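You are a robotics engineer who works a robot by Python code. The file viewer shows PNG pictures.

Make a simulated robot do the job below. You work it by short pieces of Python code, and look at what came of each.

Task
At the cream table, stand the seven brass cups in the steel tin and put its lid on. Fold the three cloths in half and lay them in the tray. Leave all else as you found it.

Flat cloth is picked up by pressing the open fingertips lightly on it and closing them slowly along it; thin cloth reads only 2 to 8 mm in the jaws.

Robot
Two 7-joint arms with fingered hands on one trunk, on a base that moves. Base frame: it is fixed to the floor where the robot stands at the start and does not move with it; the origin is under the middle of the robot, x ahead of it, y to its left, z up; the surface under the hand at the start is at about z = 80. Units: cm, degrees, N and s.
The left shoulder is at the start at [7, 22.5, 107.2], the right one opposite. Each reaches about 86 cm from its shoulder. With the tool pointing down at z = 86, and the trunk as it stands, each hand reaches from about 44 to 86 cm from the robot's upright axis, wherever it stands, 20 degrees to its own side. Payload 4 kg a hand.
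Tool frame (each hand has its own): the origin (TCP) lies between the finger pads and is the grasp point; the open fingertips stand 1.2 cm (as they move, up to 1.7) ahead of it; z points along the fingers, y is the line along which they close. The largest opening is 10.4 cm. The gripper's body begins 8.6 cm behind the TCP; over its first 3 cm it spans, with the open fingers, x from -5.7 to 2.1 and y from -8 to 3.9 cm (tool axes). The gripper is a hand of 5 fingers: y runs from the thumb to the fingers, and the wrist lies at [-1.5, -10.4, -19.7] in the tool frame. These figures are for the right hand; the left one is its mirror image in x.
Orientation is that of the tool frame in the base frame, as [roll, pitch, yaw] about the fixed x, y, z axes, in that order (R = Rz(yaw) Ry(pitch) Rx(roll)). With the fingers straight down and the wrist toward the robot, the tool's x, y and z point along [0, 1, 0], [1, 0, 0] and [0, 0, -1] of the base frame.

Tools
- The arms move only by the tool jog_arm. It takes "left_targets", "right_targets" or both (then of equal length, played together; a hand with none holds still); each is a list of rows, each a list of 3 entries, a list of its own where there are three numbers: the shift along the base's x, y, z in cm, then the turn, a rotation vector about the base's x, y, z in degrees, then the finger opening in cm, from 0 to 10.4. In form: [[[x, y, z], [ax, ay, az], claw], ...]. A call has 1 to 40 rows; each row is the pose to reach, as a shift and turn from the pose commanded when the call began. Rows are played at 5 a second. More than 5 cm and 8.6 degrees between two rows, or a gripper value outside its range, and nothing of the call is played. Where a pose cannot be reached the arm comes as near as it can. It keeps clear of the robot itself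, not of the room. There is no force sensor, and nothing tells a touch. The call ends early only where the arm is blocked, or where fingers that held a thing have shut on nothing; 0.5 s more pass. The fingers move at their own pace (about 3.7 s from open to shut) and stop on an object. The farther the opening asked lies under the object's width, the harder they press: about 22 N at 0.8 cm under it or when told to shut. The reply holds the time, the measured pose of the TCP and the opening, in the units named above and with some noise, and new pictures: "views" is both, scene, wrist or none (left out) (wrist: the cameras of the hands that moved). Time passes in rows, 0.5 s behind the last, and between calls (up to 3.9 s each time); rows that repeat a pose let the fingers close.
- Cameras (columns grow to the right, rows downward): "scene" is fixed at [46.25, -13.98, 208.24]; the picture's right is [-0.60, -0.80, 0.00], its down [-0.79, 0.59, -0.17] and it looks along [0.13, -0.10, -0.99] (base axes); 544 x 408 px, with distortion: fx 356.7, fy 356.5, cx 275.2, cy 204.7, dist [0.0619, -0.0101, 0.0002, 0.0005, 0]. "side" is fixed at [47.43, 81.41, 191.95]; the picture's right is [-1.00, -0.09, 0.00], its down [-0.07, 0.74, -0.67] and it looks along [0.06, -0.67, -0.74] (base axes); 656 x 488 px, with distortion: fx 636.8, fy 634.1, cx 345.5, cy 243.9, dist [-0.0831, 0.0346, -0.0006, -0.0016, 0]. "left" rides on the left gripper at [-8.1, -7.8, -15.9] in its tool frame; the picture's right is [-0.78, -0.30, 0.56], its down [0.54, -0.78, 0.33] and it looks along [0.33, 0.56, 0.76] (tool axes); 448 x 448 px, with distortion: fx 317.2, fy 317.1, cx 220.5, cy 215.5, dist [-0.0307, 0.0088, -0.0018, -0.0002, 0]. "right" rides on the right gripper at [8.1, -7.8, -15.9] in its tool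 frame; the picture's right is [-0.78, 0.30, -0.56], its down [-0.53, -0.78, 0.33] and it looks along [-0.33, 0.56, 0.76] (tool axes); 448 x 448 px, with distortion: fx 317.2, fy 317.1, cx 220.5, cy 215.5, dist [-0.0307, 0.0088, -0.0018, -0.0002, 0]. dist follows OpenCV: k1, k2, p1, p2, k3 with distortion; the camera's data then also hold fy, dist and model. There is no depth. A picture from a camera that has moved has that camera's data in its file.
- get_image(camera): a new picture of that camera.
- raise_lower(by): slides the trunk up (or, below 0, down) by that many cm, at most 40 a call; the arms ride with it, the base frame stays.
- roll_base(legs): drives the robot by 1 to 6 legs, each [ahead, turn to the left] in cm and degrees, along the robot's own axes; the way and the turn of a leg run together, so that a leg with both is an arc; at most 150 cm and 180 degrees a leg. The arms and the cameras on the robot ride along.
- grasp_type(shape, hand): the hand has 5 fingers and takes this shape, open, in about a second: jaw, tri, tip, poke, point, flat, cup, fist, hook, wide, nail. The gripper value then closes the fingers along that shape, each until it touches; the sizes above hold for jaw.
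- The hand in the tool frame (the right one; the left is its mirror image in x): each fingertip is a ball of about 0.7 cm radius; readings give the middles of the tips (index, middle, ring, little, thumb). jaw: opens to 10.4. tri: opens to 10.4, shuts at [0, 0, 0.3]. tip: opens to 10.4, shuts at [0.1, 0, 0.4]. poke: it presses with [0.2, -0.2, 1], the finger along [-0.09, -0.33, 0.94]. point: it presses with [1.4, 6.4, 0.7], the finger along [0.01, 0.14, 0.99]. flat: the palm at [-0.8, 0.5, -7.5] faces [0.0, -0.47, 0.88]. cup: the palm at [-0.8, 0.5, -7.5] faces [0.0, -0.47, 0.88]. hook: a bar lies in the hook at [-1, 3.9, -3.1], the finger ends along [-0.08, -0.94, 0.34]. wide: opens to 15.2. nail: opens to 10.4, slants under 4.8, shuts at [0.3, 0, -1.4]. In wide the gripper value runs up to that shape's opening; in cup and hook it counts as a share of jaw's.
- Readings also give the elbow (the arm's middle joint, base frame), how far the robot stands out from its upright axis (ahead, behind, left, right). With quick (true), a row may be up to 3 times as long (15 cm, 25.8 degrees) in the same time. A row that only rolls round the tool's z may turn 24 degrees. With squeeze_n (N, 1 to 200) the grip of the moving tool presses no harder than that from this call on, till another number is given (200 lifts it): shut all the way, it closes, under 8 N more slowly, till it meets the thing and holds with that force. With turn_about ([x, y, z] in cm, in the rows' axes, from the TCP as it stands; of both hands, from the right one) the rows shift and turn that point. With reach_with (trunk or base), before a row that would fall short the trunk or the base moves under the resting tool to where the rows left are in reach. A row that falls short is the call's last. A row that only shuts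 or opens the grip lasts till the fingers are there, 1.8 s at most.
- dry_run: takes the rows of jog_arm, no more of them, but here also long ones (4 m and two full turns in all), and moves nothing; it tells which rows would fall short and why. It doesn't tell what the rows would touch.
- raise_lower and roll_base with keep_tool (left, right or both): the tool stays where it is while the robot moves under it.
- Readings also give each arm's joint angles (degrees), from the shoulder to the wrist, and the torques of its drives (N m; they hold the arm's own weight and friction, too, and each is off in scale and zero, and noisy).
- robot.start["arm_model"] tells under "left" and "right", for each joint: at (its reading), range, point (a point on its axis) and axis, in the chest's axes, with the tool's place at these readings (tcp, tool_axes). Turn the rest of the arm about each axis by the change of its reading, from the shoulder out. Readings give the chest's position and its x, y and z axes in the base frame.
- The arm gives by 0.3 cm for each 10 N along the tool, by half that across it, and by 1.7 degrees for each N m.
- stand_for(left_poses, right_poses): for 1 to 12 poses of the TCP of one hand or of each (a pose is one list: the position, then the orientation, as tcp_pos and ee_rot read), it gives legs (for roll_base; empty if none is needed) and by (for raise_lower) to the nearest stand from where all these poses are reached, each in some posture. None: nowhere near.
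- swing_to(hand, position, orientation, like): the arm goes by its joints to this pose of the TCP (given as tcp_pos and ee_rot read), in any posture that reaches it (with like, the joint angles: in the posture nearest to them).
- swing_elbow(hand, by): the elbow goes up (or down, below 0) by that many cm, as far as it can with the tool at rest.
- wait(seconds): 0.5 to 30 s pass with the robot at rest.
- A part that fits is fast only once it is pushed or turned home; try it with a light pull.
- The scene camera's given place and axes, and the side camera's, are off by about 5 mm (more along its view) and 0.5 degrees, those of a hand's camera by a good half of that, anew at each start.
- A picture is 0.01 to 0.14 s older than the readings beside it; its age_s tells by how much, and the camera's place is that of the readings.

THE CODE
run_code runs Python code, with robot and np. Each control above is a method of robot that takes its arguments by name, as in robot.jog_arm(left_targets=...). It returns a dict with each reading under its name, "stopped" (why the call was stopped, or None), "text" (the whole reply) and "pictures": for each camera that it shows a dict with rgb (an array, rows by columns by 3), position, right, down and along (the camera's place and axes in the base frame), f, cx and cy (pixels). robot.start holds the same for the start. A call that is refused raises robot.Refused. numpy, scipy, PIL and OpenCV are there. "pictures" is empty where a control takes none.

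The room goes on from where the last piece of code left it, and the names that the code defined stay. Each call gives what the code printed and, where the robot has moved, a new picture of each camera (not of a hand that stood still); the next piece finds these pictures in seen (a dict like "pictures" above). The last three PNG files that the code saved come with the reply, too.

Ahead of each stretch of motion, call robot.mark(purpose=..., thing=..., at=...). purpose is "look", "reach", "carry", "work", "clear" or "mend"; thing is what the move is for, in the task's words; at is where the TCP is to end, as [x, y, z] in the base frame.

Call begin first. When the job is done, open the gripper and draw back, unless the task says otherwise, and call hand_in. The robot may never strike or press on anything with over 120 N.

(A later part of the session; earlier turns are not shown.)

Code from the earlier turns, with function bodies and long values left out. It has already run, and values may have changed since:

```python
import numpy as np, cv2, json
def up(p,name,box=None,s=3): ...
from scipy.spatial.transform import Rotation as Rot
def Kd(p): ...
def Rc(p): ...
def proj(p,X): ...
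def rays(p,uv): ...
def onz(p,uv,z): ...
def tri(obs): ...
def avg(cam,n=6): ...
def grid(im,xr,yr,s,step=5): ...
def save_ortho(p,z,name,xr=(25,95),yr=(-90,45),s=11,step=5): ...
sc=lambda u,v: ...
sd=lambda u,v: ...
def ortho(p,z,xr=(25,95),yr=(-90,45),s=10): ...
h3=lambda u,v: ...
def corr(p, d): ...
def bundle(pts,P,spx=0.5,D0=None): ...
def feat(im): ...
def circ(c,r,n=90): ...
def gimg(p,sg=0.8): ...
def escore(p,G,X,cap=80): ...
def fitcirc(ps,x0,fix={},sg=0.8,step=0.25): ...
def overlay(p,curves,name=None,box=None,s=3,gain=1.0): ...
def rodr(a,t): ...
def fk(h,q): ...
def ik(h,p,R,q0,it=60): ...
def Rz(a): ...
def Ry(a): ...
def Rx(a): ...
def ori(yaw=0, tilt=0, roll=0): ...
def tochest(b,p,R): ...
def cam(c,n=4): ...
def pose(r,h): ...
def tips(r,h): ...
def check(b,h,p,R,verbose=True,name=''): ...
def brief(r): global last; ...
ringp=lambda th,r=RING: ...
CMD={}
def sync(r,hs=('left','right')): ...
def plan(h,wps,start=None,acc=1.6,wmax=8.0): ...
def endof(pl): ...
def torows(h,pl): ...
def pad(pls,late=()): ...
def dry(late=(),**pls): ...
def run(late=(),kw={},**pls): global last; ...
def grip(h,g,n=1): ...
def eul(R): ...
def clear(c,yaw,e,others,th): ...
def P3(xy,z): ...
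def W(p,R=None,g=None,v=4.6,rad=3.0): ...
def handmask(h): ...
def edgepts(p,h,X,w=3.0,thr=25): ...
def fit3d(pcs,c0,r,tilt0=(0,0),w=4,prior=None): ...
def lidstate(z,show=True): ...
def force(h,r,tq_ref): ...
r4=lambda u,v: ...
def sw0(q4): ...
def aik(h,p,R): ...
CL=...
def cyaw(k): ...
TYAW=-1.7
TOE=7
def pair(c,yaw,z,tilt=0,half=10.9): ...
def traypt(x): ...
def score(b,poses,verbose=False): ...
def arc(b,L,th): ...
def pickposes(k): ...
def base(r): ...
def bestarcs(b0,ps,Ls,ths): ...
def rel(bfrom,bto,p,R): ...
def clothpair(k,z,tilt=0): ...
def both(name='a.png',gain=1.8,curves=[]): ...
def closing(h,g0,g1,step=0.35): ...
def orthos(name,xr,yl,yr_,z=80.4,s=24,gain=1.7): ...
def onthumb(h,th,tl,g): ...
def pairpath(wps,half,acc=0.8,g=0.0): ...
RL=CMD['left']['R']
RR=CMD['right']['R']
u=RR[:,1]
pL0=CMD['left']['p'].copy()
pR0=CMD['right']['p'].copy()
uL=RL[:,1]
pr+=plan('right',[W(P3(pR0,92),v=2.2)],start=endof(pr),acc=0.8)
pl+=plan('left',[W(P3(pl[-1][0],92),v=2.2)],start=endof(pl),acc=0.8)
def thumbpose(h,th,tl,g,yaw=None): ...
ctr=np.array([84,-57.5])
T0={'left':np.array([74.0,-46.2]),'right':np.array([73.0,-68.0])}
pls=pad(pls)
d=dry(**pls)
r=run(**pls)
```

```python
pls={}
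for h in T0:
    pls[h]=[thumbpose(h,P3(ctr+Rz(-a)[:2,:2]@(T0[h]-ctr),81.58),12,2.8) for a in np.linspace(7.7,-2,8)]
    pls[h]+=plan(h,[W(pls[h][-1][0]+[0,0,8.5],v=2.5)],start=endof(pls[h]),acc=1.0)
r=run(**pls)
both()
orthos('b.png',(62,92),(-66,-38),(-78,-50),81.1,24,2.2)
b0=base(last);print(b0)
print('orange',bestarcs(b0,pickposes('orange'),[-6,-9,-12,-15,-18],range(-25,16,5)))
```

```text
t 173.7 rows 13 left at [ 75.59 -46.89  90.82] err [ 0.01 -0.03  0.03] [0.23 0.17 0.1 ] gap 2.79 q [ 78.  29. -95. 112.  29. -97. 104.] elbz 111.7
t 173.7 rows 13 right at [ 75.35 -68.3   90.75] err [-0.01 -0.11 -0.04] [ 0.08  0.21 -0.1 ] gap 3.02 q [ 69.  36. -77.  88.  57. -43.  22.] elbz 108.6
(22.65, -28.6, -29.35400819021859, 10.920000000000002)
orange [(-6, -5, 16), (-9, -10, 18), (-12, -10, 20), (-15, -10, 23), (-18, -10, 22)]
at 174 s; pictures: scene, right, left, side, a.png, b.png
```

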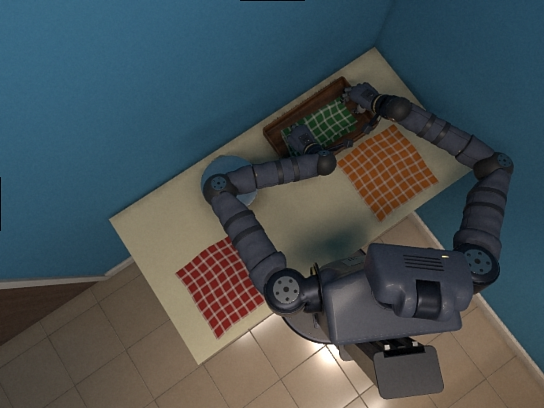

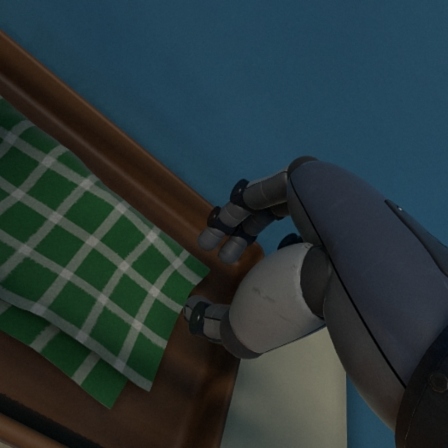

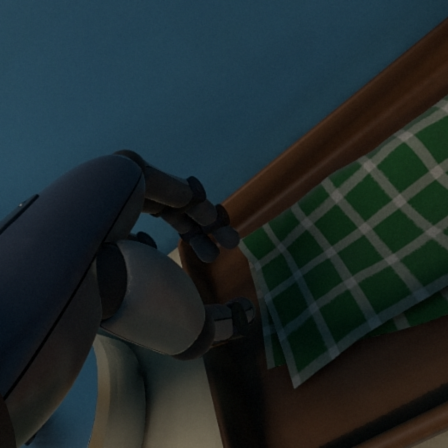

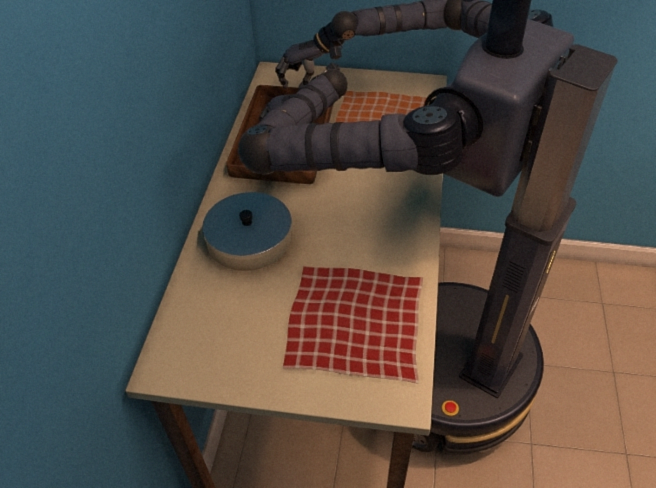

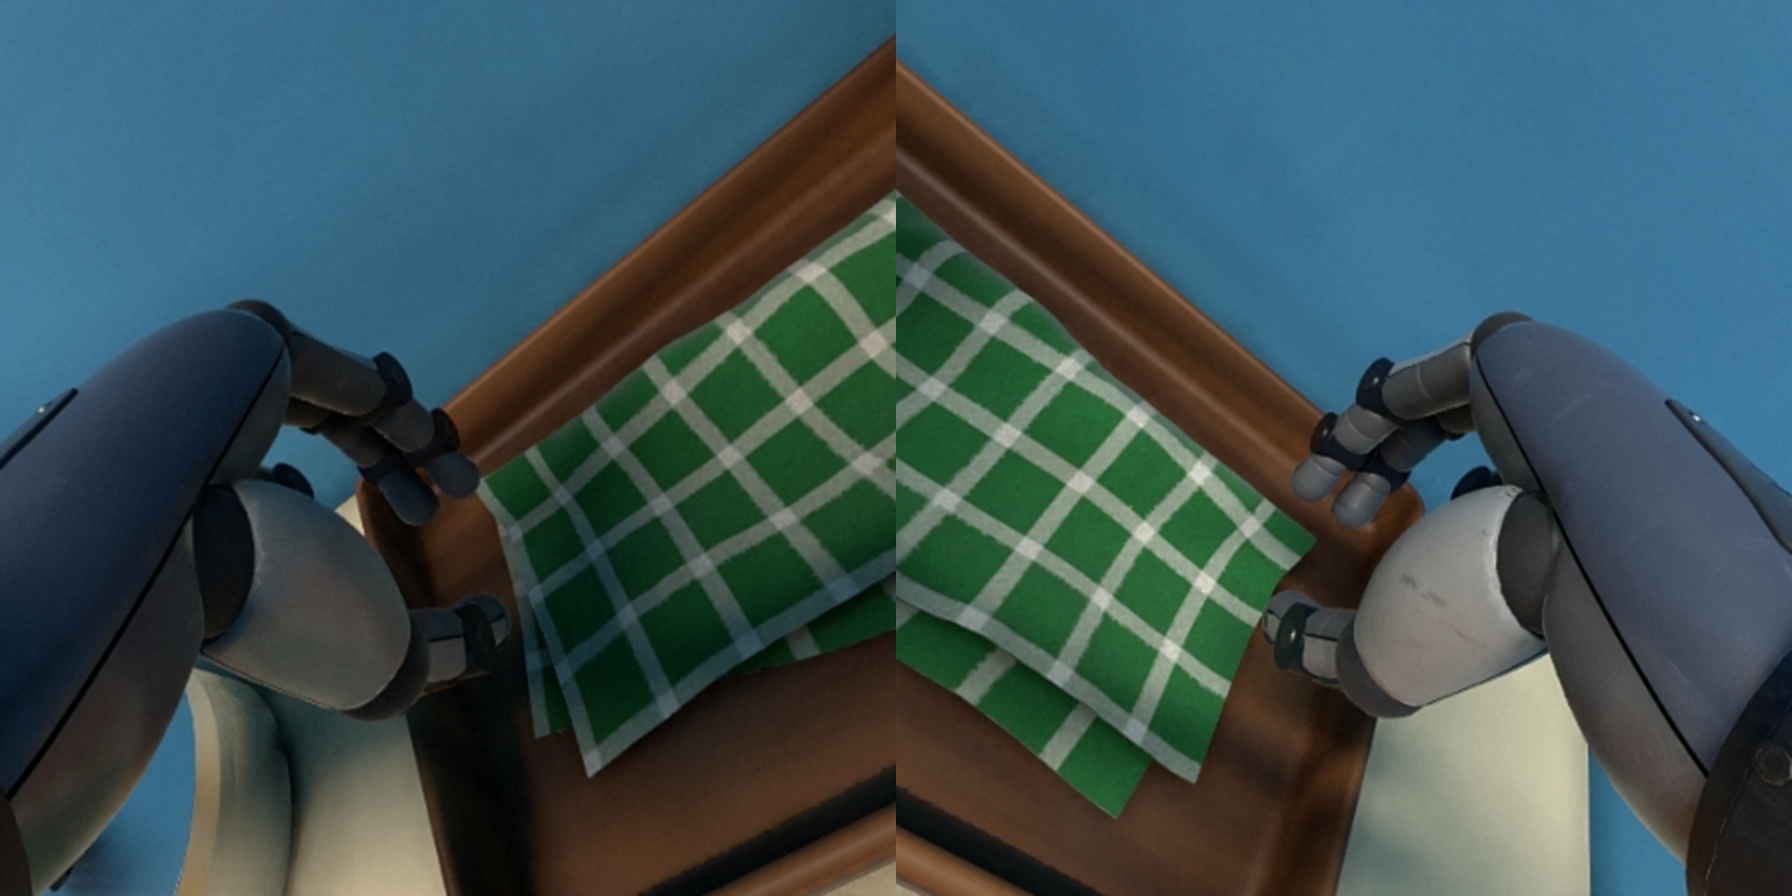

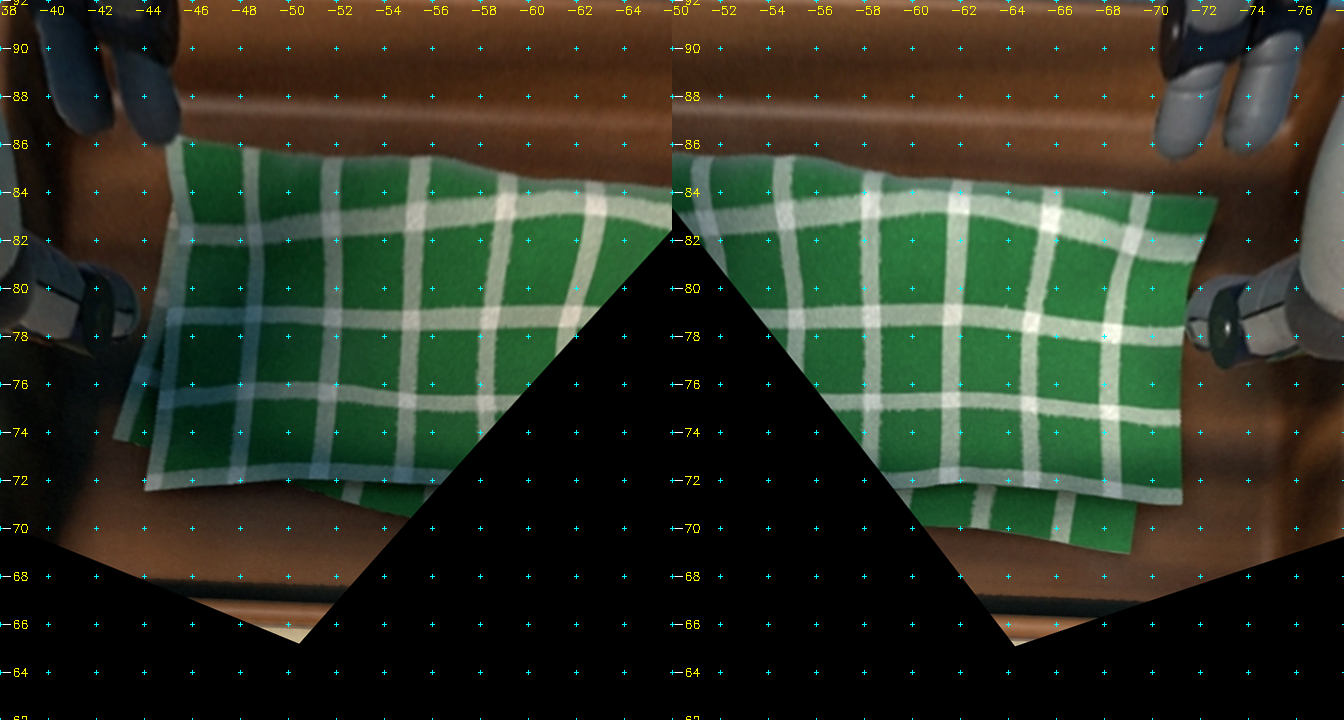

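```python
def tz(g): return float(np.interp(g,[0,3,7.5,9.3,10.4],[0.22,0.3,0.31,0.24,0.14]))
def clothpose(k,h,off,g,zball,tilt=1.0):
    i=0 if h=='left' else 1; yaw=cyaw(k); R=ori(yaw+(-TOE if h=='left' else TOE),tilt)
    xy=CL[k][i]+Rz(yaw)[:2,0]*off
    return (P3(xy,zball-(R@np.array([0,-(g/2+0.7),tz(g)]))[2]),R,float(g))
TOE=5
K='orange'; b0=base(last); bo=arc(b0,-15,-10)
hv={h:rel(b0,bo,*clothpose(K,h,1.2,10.4,88.5)[:2]) for h in CMD}; print({h:v[0] for h,v in hv.items()})
pls={h:plan(h,[W(hv[h][0],hv[h][1],9.5,v=1.5)],wmax=3) for h in CMD}
d=dry(**pls); assert 'every row is in reach' in d['text']
robot.mark(purpose='reach',thing='orange cloth',at=[51.0,-57.4,81.1])
r=run(**pls)
r=robot.roll_base(legs=[[-15,-10]]); brief(r); sync(r); print(base(r))
orthos('a.png',(34,68),(-78,-50),(-86,-58),80.4,24,1.3)
```

```text
{'left': array([ 69.26, -58.18,  88.74]), 'right': array([ 71.8 , -79.77,  88.74])}
dry: every row is in reach
left fingertips at the last pose, as now bent (base frame): [[71.5, -59.0, 88.4], [71.5, -57.3, 88.4], [68.4, -55.8, 94.2], [68.3, -54.7, 94.9], [67.0, -58.3, 88.4]]
right fingertips at the last pose, as now bent (base frame): [[73.7, -78.5, 88.3], [74.1, -80.3, 88.4], [71.6, -82.4, 94.2], [71.7, -83.5, 94.8], [69.7, -80.3, 88.4]]
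t 177.3 rows 16 left at [ 69.29 -58.3   88.72] err [ 0.03 -0.12 -0.02] [ 0.  -0.1 -0. ] gap 9.53 q [  74.    4.  -89.   86.   39. -103.  109.] elbz 109.3
t 177.3 rows 16 right at [ 71.85 -79.83  88.7 ] err [ 0.05 -0.06 -0.04] [ 0.02 -0.1   0.1 ] gap 9.41 q [ 72.  39. -76.  69.  86. -50. -17.] elbz 110.2
t 179.1 stopped None chest [10.19, -20.17, 118.19] hd -39.3
  left [51.01, -57.4, 88.73] [179.2, 0.0, 81.8] gap 9.53 q [74.3, 4.6, -88.6, 86.4, 39.0, -103.0, 108.9] elb [55.0, -26.8, 109.3]
  right [49.85, -79.1, 88.73] [178.9, 0.0, 91.9] gap 9.41 q [71.6, 38.9, -75.4, 68.7, 86.0, -50.4, -16.7] elb [9.1, -73.1, 110.2]
(10.19, -20.17, -39.27368409566843, 10.989999999999995)
at 179 s; pictures: scene, right, left, side, a.png
```

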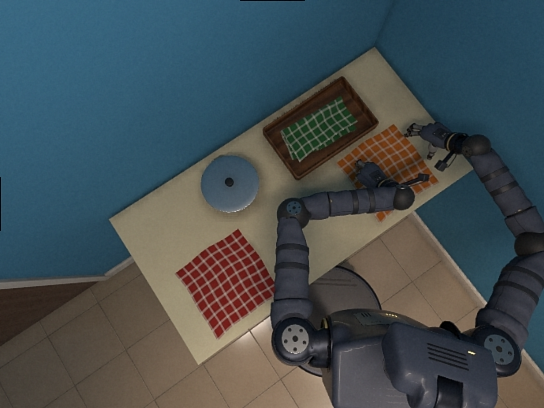

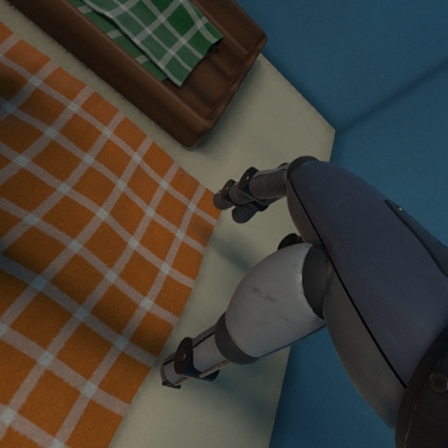

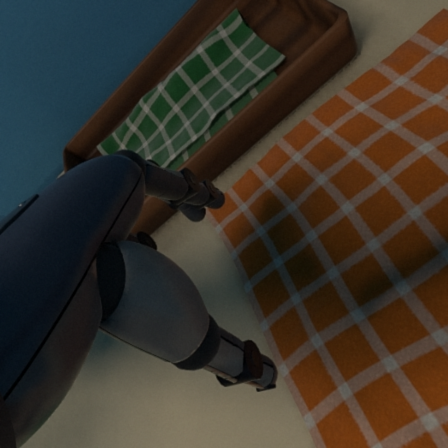

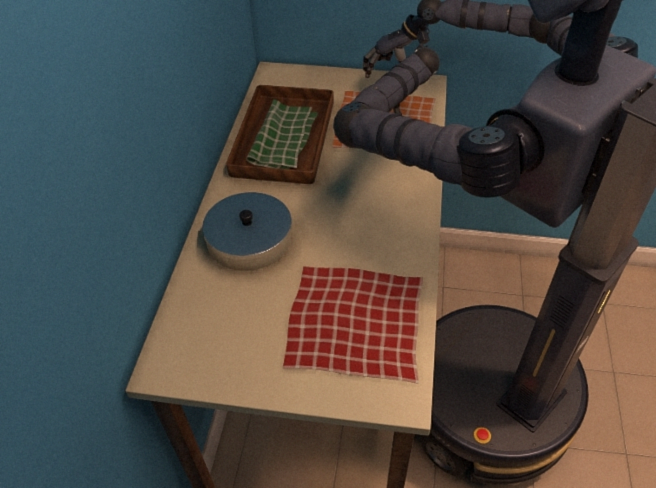

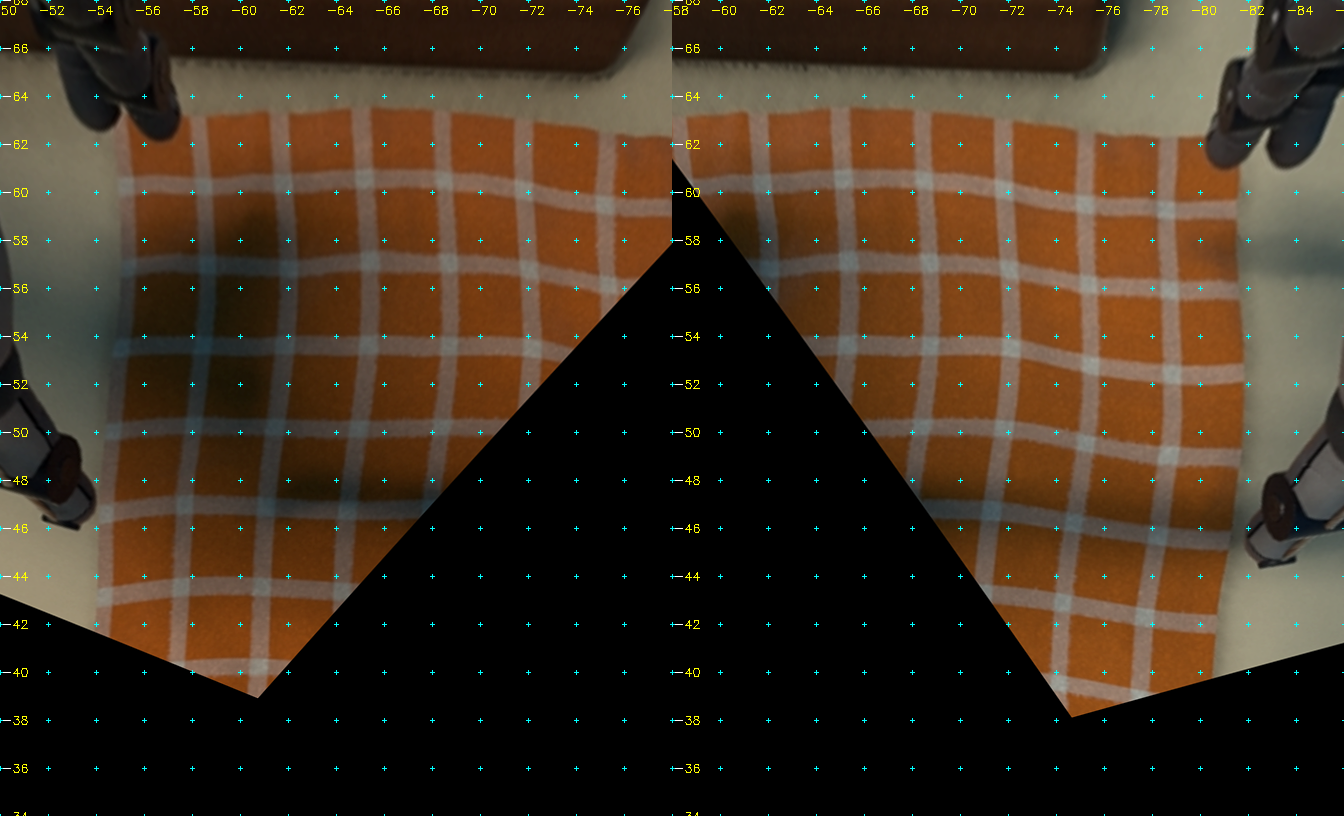

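```python
CL['orange']=(np.array([49.85,-57.4]),np.array([48.6,-78.7]))
pls={}
for h in CMD:
    p,R,g=clothpose(K,h,1.2,10.4,80.84)
    pls[h]=plan(h,[W(p+[0,0,1.5],R,10.4,v=1.8,rad=.3),W(p,v=0.6)],acc=0.8)
r=run(**pls)
for h in CMD: print(tips(r,h)[[0,1,4]])
robot.mark(purpose='work',thing='orange cloth',at=[51.9,-57.5,81.1])
n=16
pls={h:[clothpose(K,h,1.2+0.8*(i+1)/n,10.4-0.3*(i+1),80.84) for i in range(n)] for h in CMD}
try: r=run(**pls,kw=dict(squeeze_n=15))
except RuntimeError: r=last
for h in CMD: print(tips(r,h)[[0,1,4]])
both('b.png',1.3)
orthos('a.png',(34,68),(-78,-50),(-86,-58),80.4,24,1.3)
```

```text
t 181.0 rows 7 left at [ 51.04 -57.48  81.13] err [-0.01 -0.01  0.05] [0.01 0.1  0.16] gap 9.84 q [ 68.   3. -94.  80.  34. -96. 111.] elbz 105.8
t 181.0 rows 7 right at [ 49.82 -78.76  81.12] err [0.02 0.01 0.04] [-0.1  -0.1   0.16] gap 10.09 q [ 64.  36. -75.  63.  85. -44. -22.] elbz 106.5
[[ 56.67 -59.16  80.83]
 [ 56.99 -57.56  80.81]
 [ 45.24 -56.58  80.8 ]]
[[ 55.6  -77.64  81.02]
 [ 55.69 -79.46  80.82]
 [ 43.84 -79.1   80.95]]
t 183.2 rows 16 left at [ 51.35 -57.45  81.19] err [-0.5   0.07 -0.02] [0.13 0.18 0.16] gap 8.52 q [ 68.   4. -93.  80.  34. -95. 111.] elbz 105.8
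t 183.2 rows 16 right at [ 50.11 -78.75  81.14] err [-0.49  0.07 -0.07] [ 0.   -0.1   0.26] gap 8.68 q [ 64.  35. -75.  62.  85. -44. -22.] elbz 106.5
STOPPED stopped in row 6 (right hand): the held thing left the tool; the commanded pose is now the measured one
time: 183.2
left_tcp_pos: [51.35, -57.45, 81.19]
left_ee_rot: [179.2, -0.1, 81.8]
left_finger_gap: 8.52
left_shape: tri
left_fingertips: [[-0.9, 5.01, 0.37], [0.8, 5.02, 0.36], [2.43, -0.8, -5.63], [3.66, -0.83, -6.16], [0.06, -5.82, 0.0]]
left_joint angles: [68.3, 3.5, -93.4, 80.1, 34.0, -95.4, 110.6]
left_joint torques: [14.27, -1.52, 6.29, 1.9, -1.2, -0.74, -0.07]
left_elbow: [53.69, -26.6, 105.8]
right_tcp_pos: [50.11, -78.75, 81.14]
right_ee_rot: [178.9, 0.0, 91.9]
right_finger_gap: 8.68
right_shape: tri
right_fingertips: [[0.86, 5.02, 0.47], [-0.89, 5.07, 0.36], [-2.45, -0.69, -5.57], [-3.57, -0.85, -6.23], [-0.08, -6.08, 0.02]]
right_joint angles: [64.4, 35.2, -74.9, 62.2, 85.2, -44.0, -22.1]
right_joint torques: [18.53, 1.61, 5.83, 1.95, 0.23, 0.65, 0.01]
right_elbow: [10.2, -71.7, 106.5]
left joints allow a turn about the tool's z of: [90.0, -60.0]
right joints allow a turn about the tool's z of: [130.0, -40.0]
trunk travel left (down, up): [-67.7, 26.3]
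robot x, y, heading: [10.1, -20.11, -39.4]
stands out: [75.0, 27.0, 31.0, 47.0]
chest position: [10.21, -20.17, 118.15]
chest axes: [[0.7743, -0.6329, 0.0004], [0.6329, 0.7743, 0.0004], [-0.0005, -0.0001, 1.0]]
stopped in row 6 (right hand): the held thing left the tool; the commanded pose is now the measured one
[[ 56.19 -59.06  80.89]
 [ 56.44 -57.37  80.9 ]
 [ 45.6  -56.56  81.11]]
[[ 55.11 -77.72  80.77]
 [ 55.21 -79.47  80.88]
 [ 44.04 -79.03  81.  ]]
at 184 s; pictures: scene, right, left, side, b.png, a.png
```

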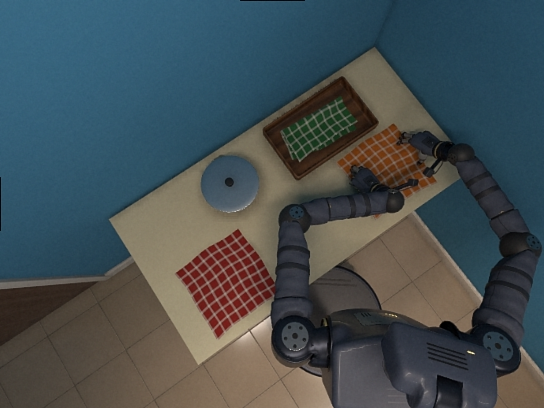

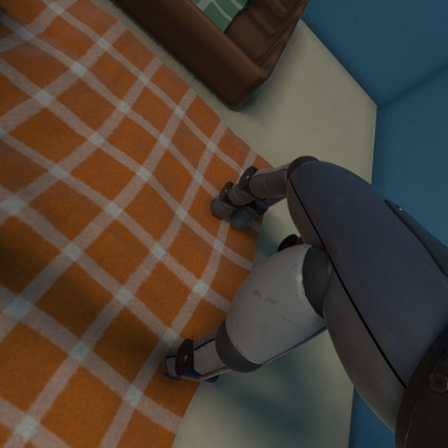

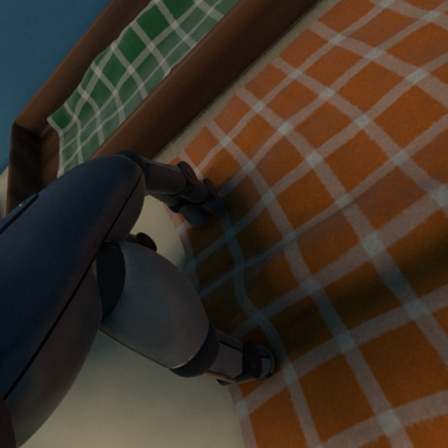

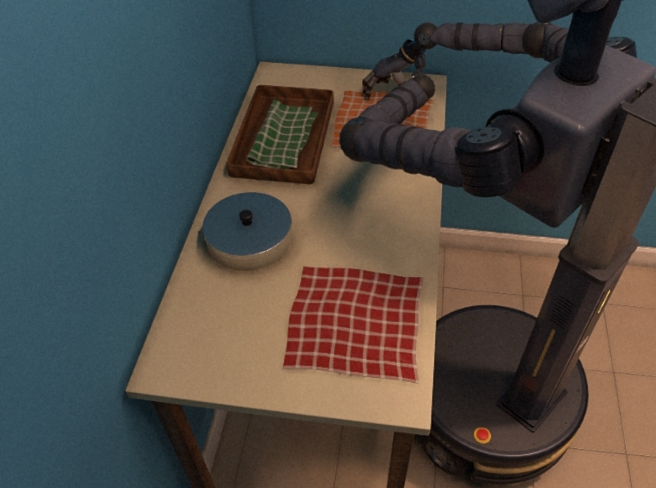

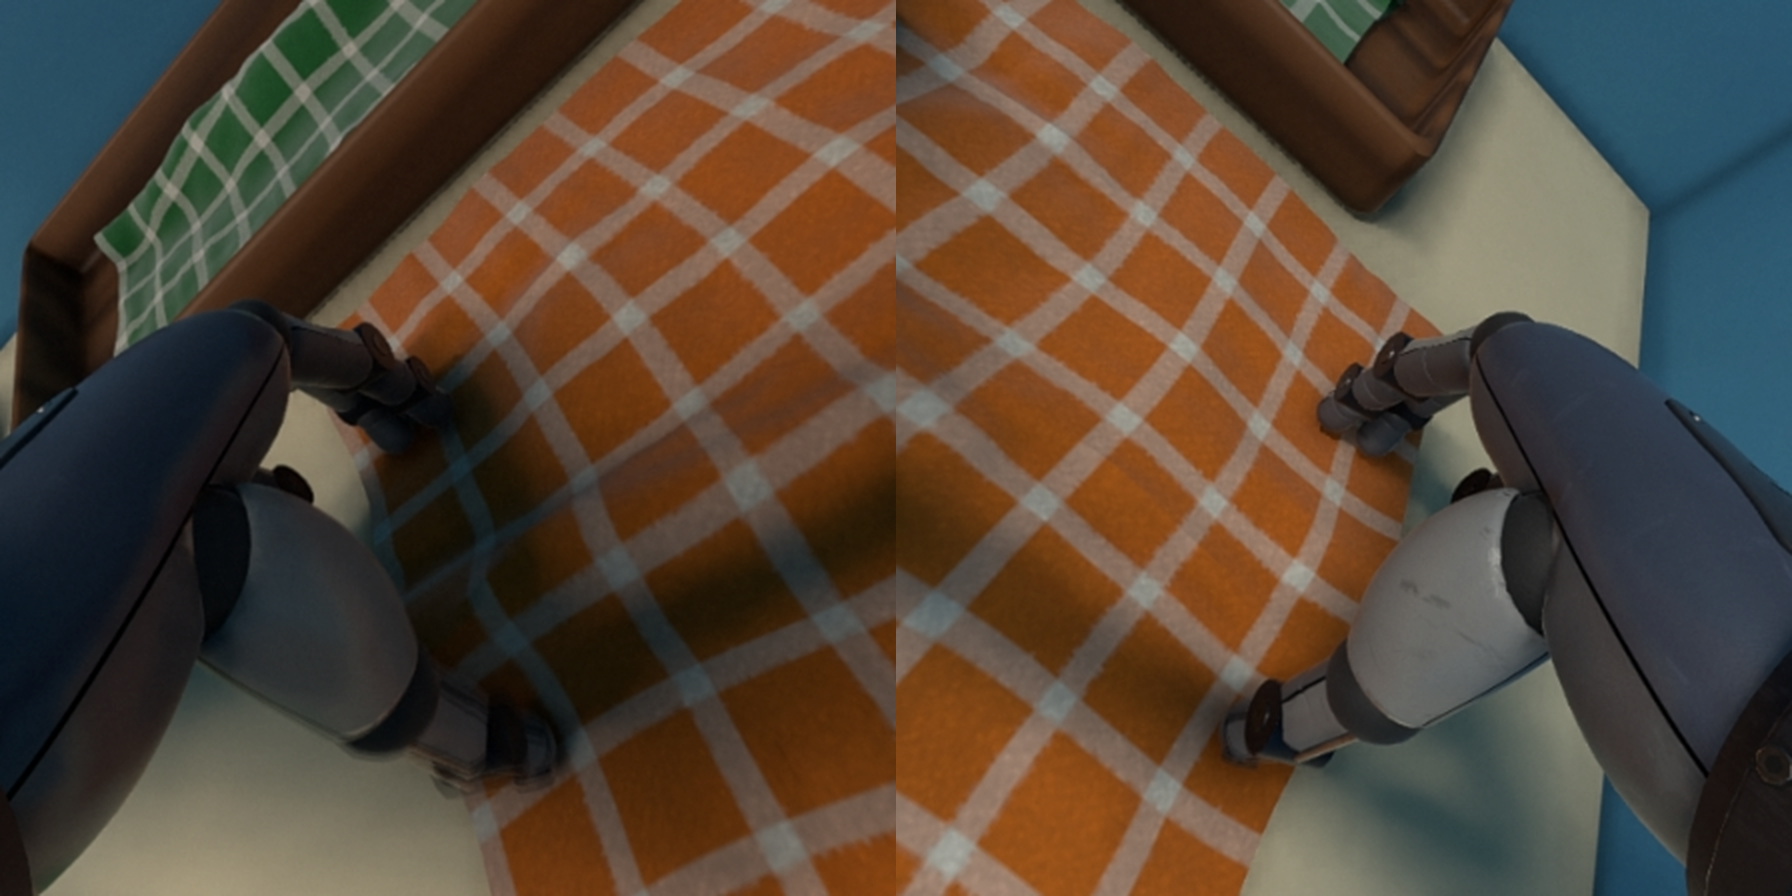

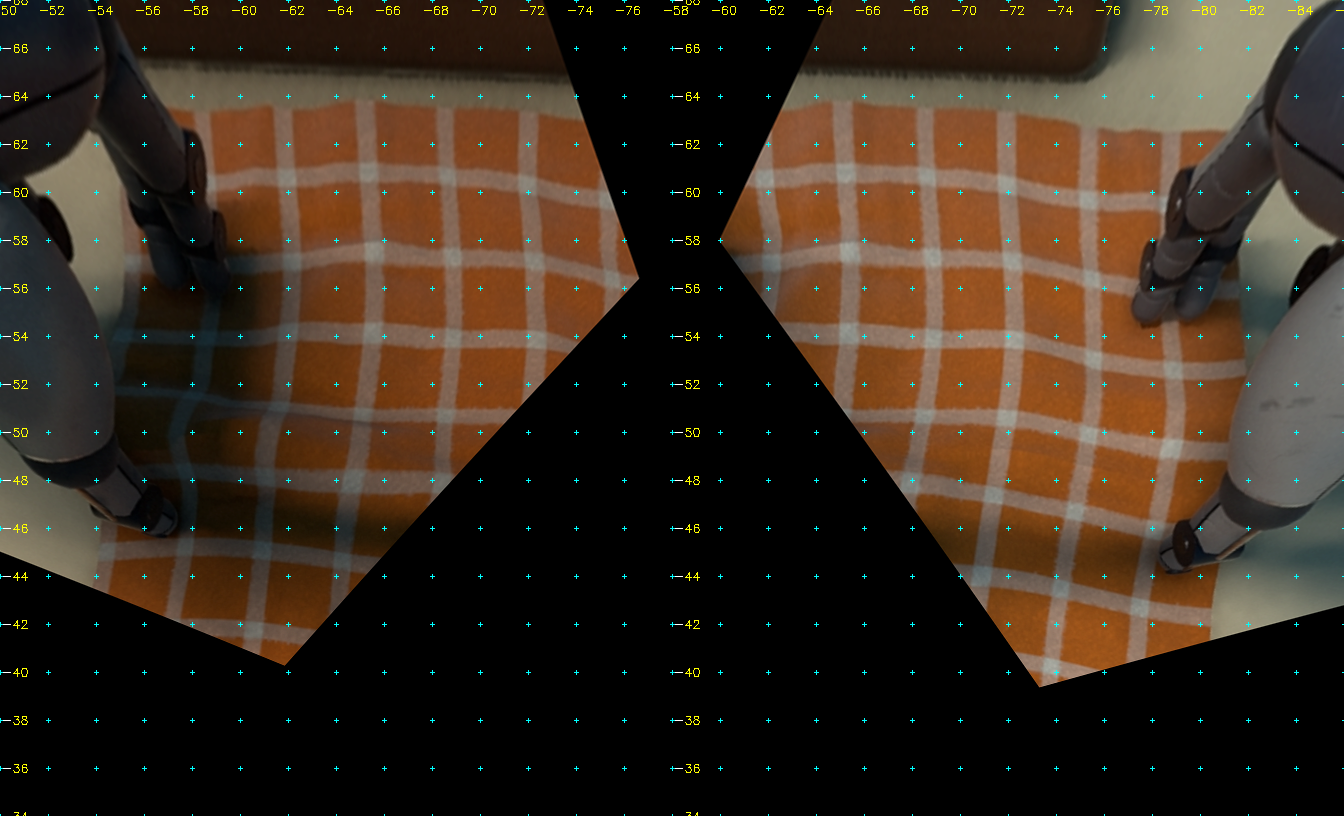

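```python
CMD['left']['g']=8.5;CMD['right']['g']=8.7
OFF={'left':1.5,'right':1.5}
def gather(K,g1,ftravel,zball=80.92,tilt=0.5,step=0.3):
    pls={}
    n=max(int(np.ceil((CMD[h]['g']-g1)/step-0.2)) for h in CMD)
    for h in CMD:
        g0=CMD[h]['g']; d=(g0-g1)/2-ftravel[h]
        zb=zball[h] if isinstance(zball,dict) else zball
        pls[h]=[clothpose(K,h,OFF[h]+d*(i+1)/n,g0+(g1-g0)*(i+1)/n,zb,tilt) for i in range(n)]
    try: r=run(**pls,kw=dict(squeeze_n=15))
    except RuntimeError:
        r=last
        for h in CMD: CMD[h]['g']=r[h+'_finger_gap']
    for i,h in enumerate(['left','right']):
        OFF[h]=float((pose(r,h)[0][:2]-CL[K][i])@Rz(cyaw(K))[:2,0]); print(h,'off',round(OFF[h],2),tips(r,h)[[0,1,4]].round(2).tolist())
    return r
import builtins
def run(late=(),kw={},**pls):
    global last
    pls=pad(pls,late)
    r=robot.jog_arm(**{h+'_targets':torows(h,p) for h,p in pls.items()},**kw)
    for h,p in pls.items():
        CMD[h]=endof(p)
        pm,Rm=pose(r,h); e=pm-CMD[h]['p']; ea=np.degrees(Rot.from_matrix(Rm@CMD[h]['R'].T).as_rotvec())
        print(f"t {r['time']} rows {len(p)} {h} at",pm,'err',e,ea,'gap',r[h+'_finger_gap'],'q',np.round(r[h+'_joint angles']),'elb',r[h+'_elbow'])
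    last=r
    if r['stopped']:
        print('STOPPED',r['stopped']); sync(r,list(pls)); raise RuntimeError('stopped')
    return r
r=gather(K,4.3,{'left':0.5,'right':0.7})
both('b.png',1.3)
orthos('a.png',(34,68),(-78,-50),(-86,-58),80.4,24,1.3)
```

```text
t 187.5 rows 15 left at [ 52.94 -57.6   81.24] err [-0.   -0.02 -0.01] [-0.03 -0.2   0.06] gap 3.09 q [ 69.   4. -93.  79.  34. -94. 109.] elb [54.1, -26.2, 106.0]
t 187.5 rows 15 right at [ 51.63 -78.91  81.31] err [ 0.04 -0.03  0.06] [-0.09 -0.2   0.16] gap 3.82 q [ 65.  32. -74.  58.  86. -45. -24.] elb [12.0, -71.1, 106.6]
STOPPED stopped in row 15 (right hand): the held thing left the tool; the commanded pose is now the measured one
left off 3.1 [[54.96, -58.72, 80.91], [55.1, -57.05, 80.99], [51.5, -57.53, 81.1]]
right off 3.04 [[54.34, -77.88, 80.92], [54.46, -79.72, 81.01], [48.92, -78.99, 80.96]]
at 188 s; pictures: scene, right, left, side, b.png, a.png
```

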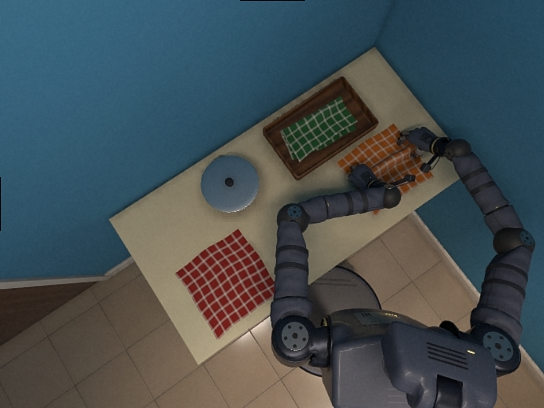

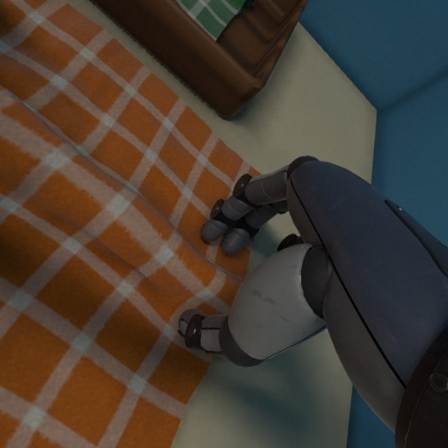

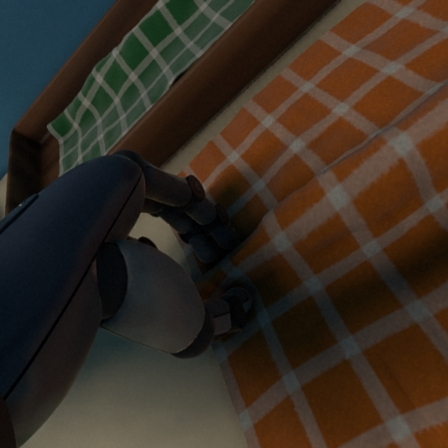

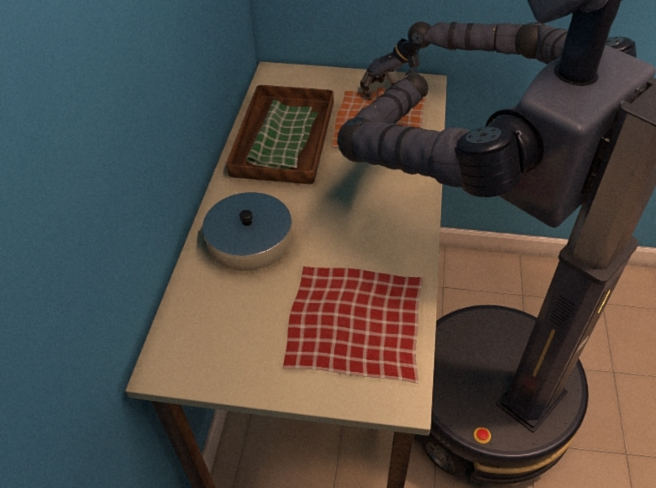

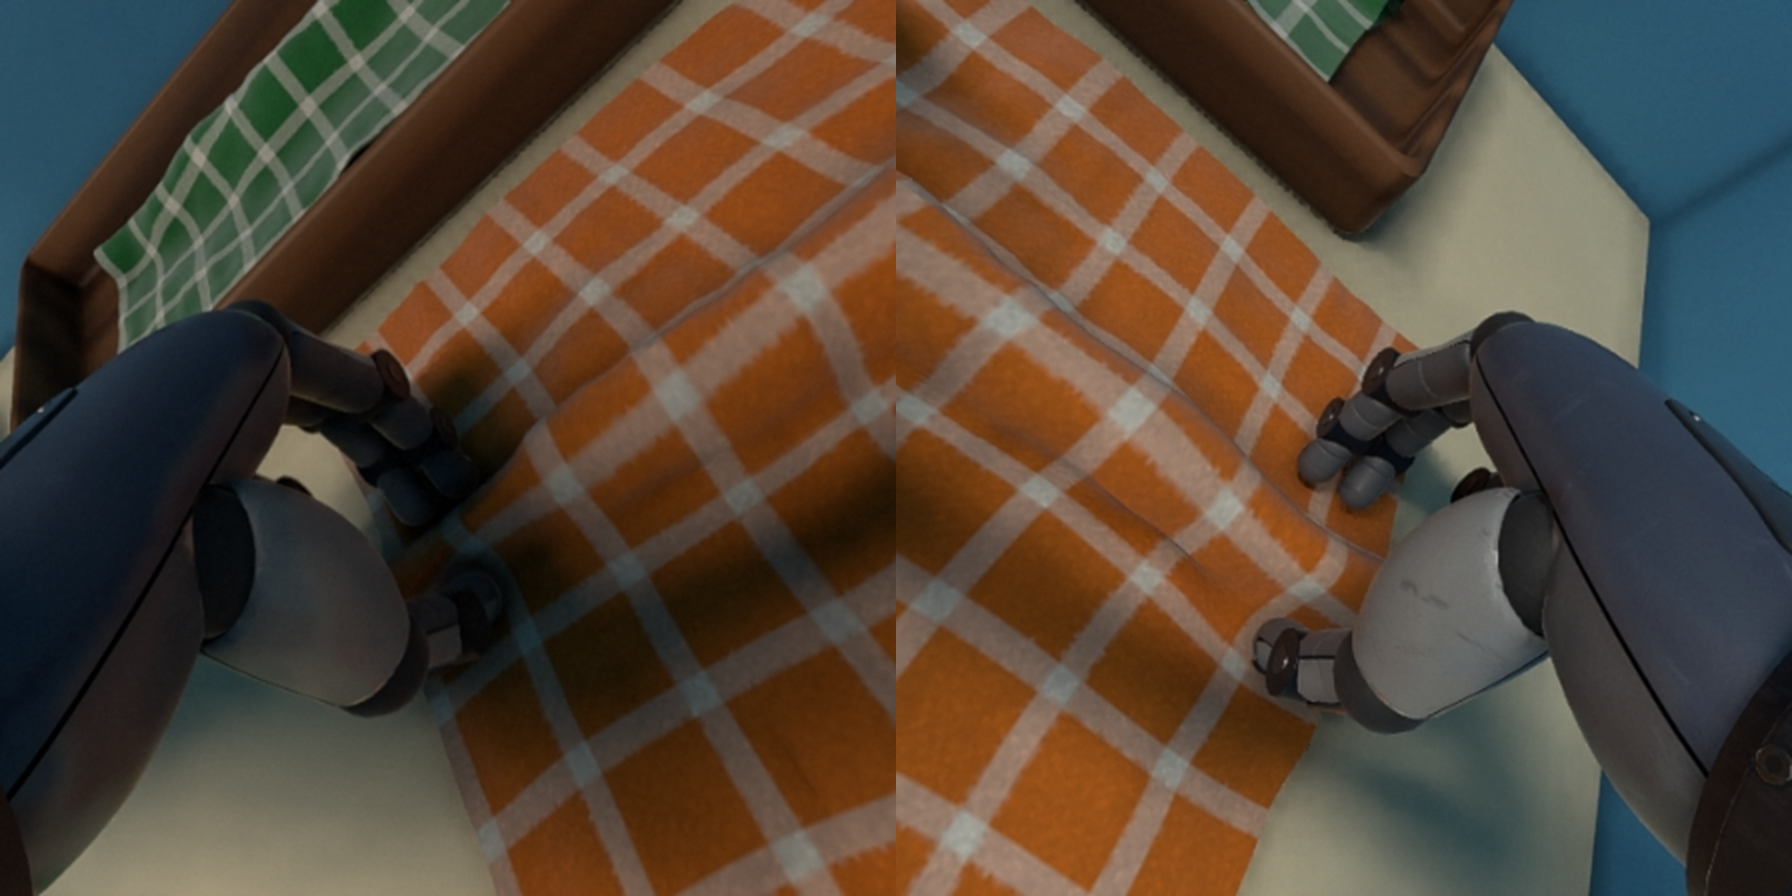

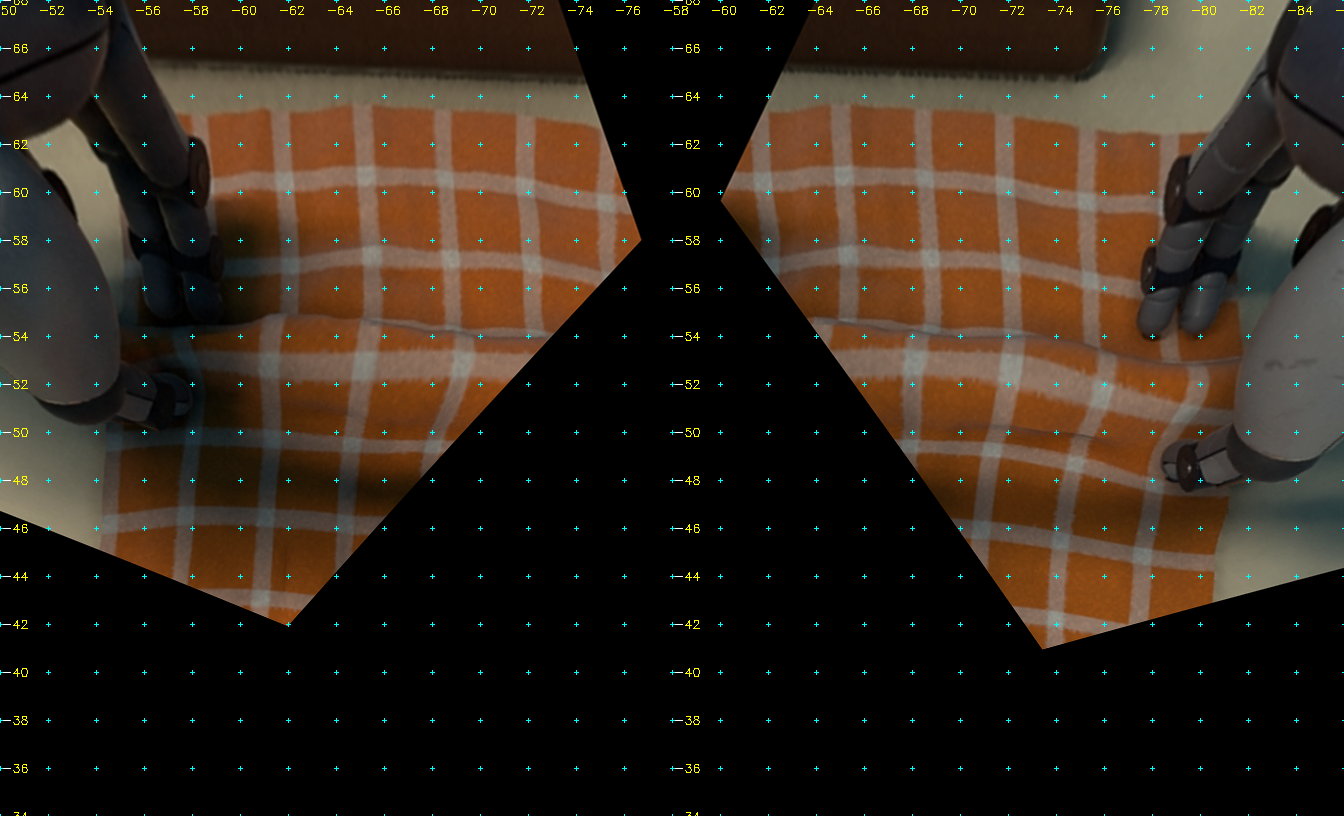

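```python
CMD['left']['g']=2.3;CMD['right']['g']=3.9
pls={}
for h in CMD:
    g0=CMD[h]['g']; n=int(round(g0/0.3))
    pls[h]=[clothpose(K,h,OFF[h]-(g0-0.4)/2*(i+1)/n,g0*(1-(i+1)/n),80.95,0.8) for i in range(n)]
try: r=run(**pls,late=('left',),kw=dict(squeeze_n=15))
except RuntimeError: r=last
for h in CMD: print(tips(r,h)[[0,1,4]].round(2).tolist())
both('b.png',1.3)
orthos('a.png',(34,68),(-78,-50),(-86,-58),80.4,24,1.3)
```

```text
t 191.0 rows 13 left at [ 51.99 -57.54  81.17] err [-0.   -0.01 -0.01] [0.01 0.1  0.06] gap 0.79 q [ 68.   4. -93.  80.  34. -95. 110.] elb [53.8, -26.4, 105.8]
t 191.0 rows 13 right at [ 49.89 -78.74  81.2 ] err [0.01 0.04 0.02] [-0.1   0.1   0.16] gap 0.65 q [ 64.  36. -75.  63.  84. -45. -21.] elb [10.0, -71.7, 106.5]
[[52.9, -58.53, 80.85], [53.0, -56.74, 80.91], [51.66, -57.57, 81.19]]
[[50.8, -77.95, 80.95], [50.69, -79.59, 80.96], [49.54, -78.7, 81.11]]
at 191 s; pictures: scene, right, left, side, b.png, a.png
```

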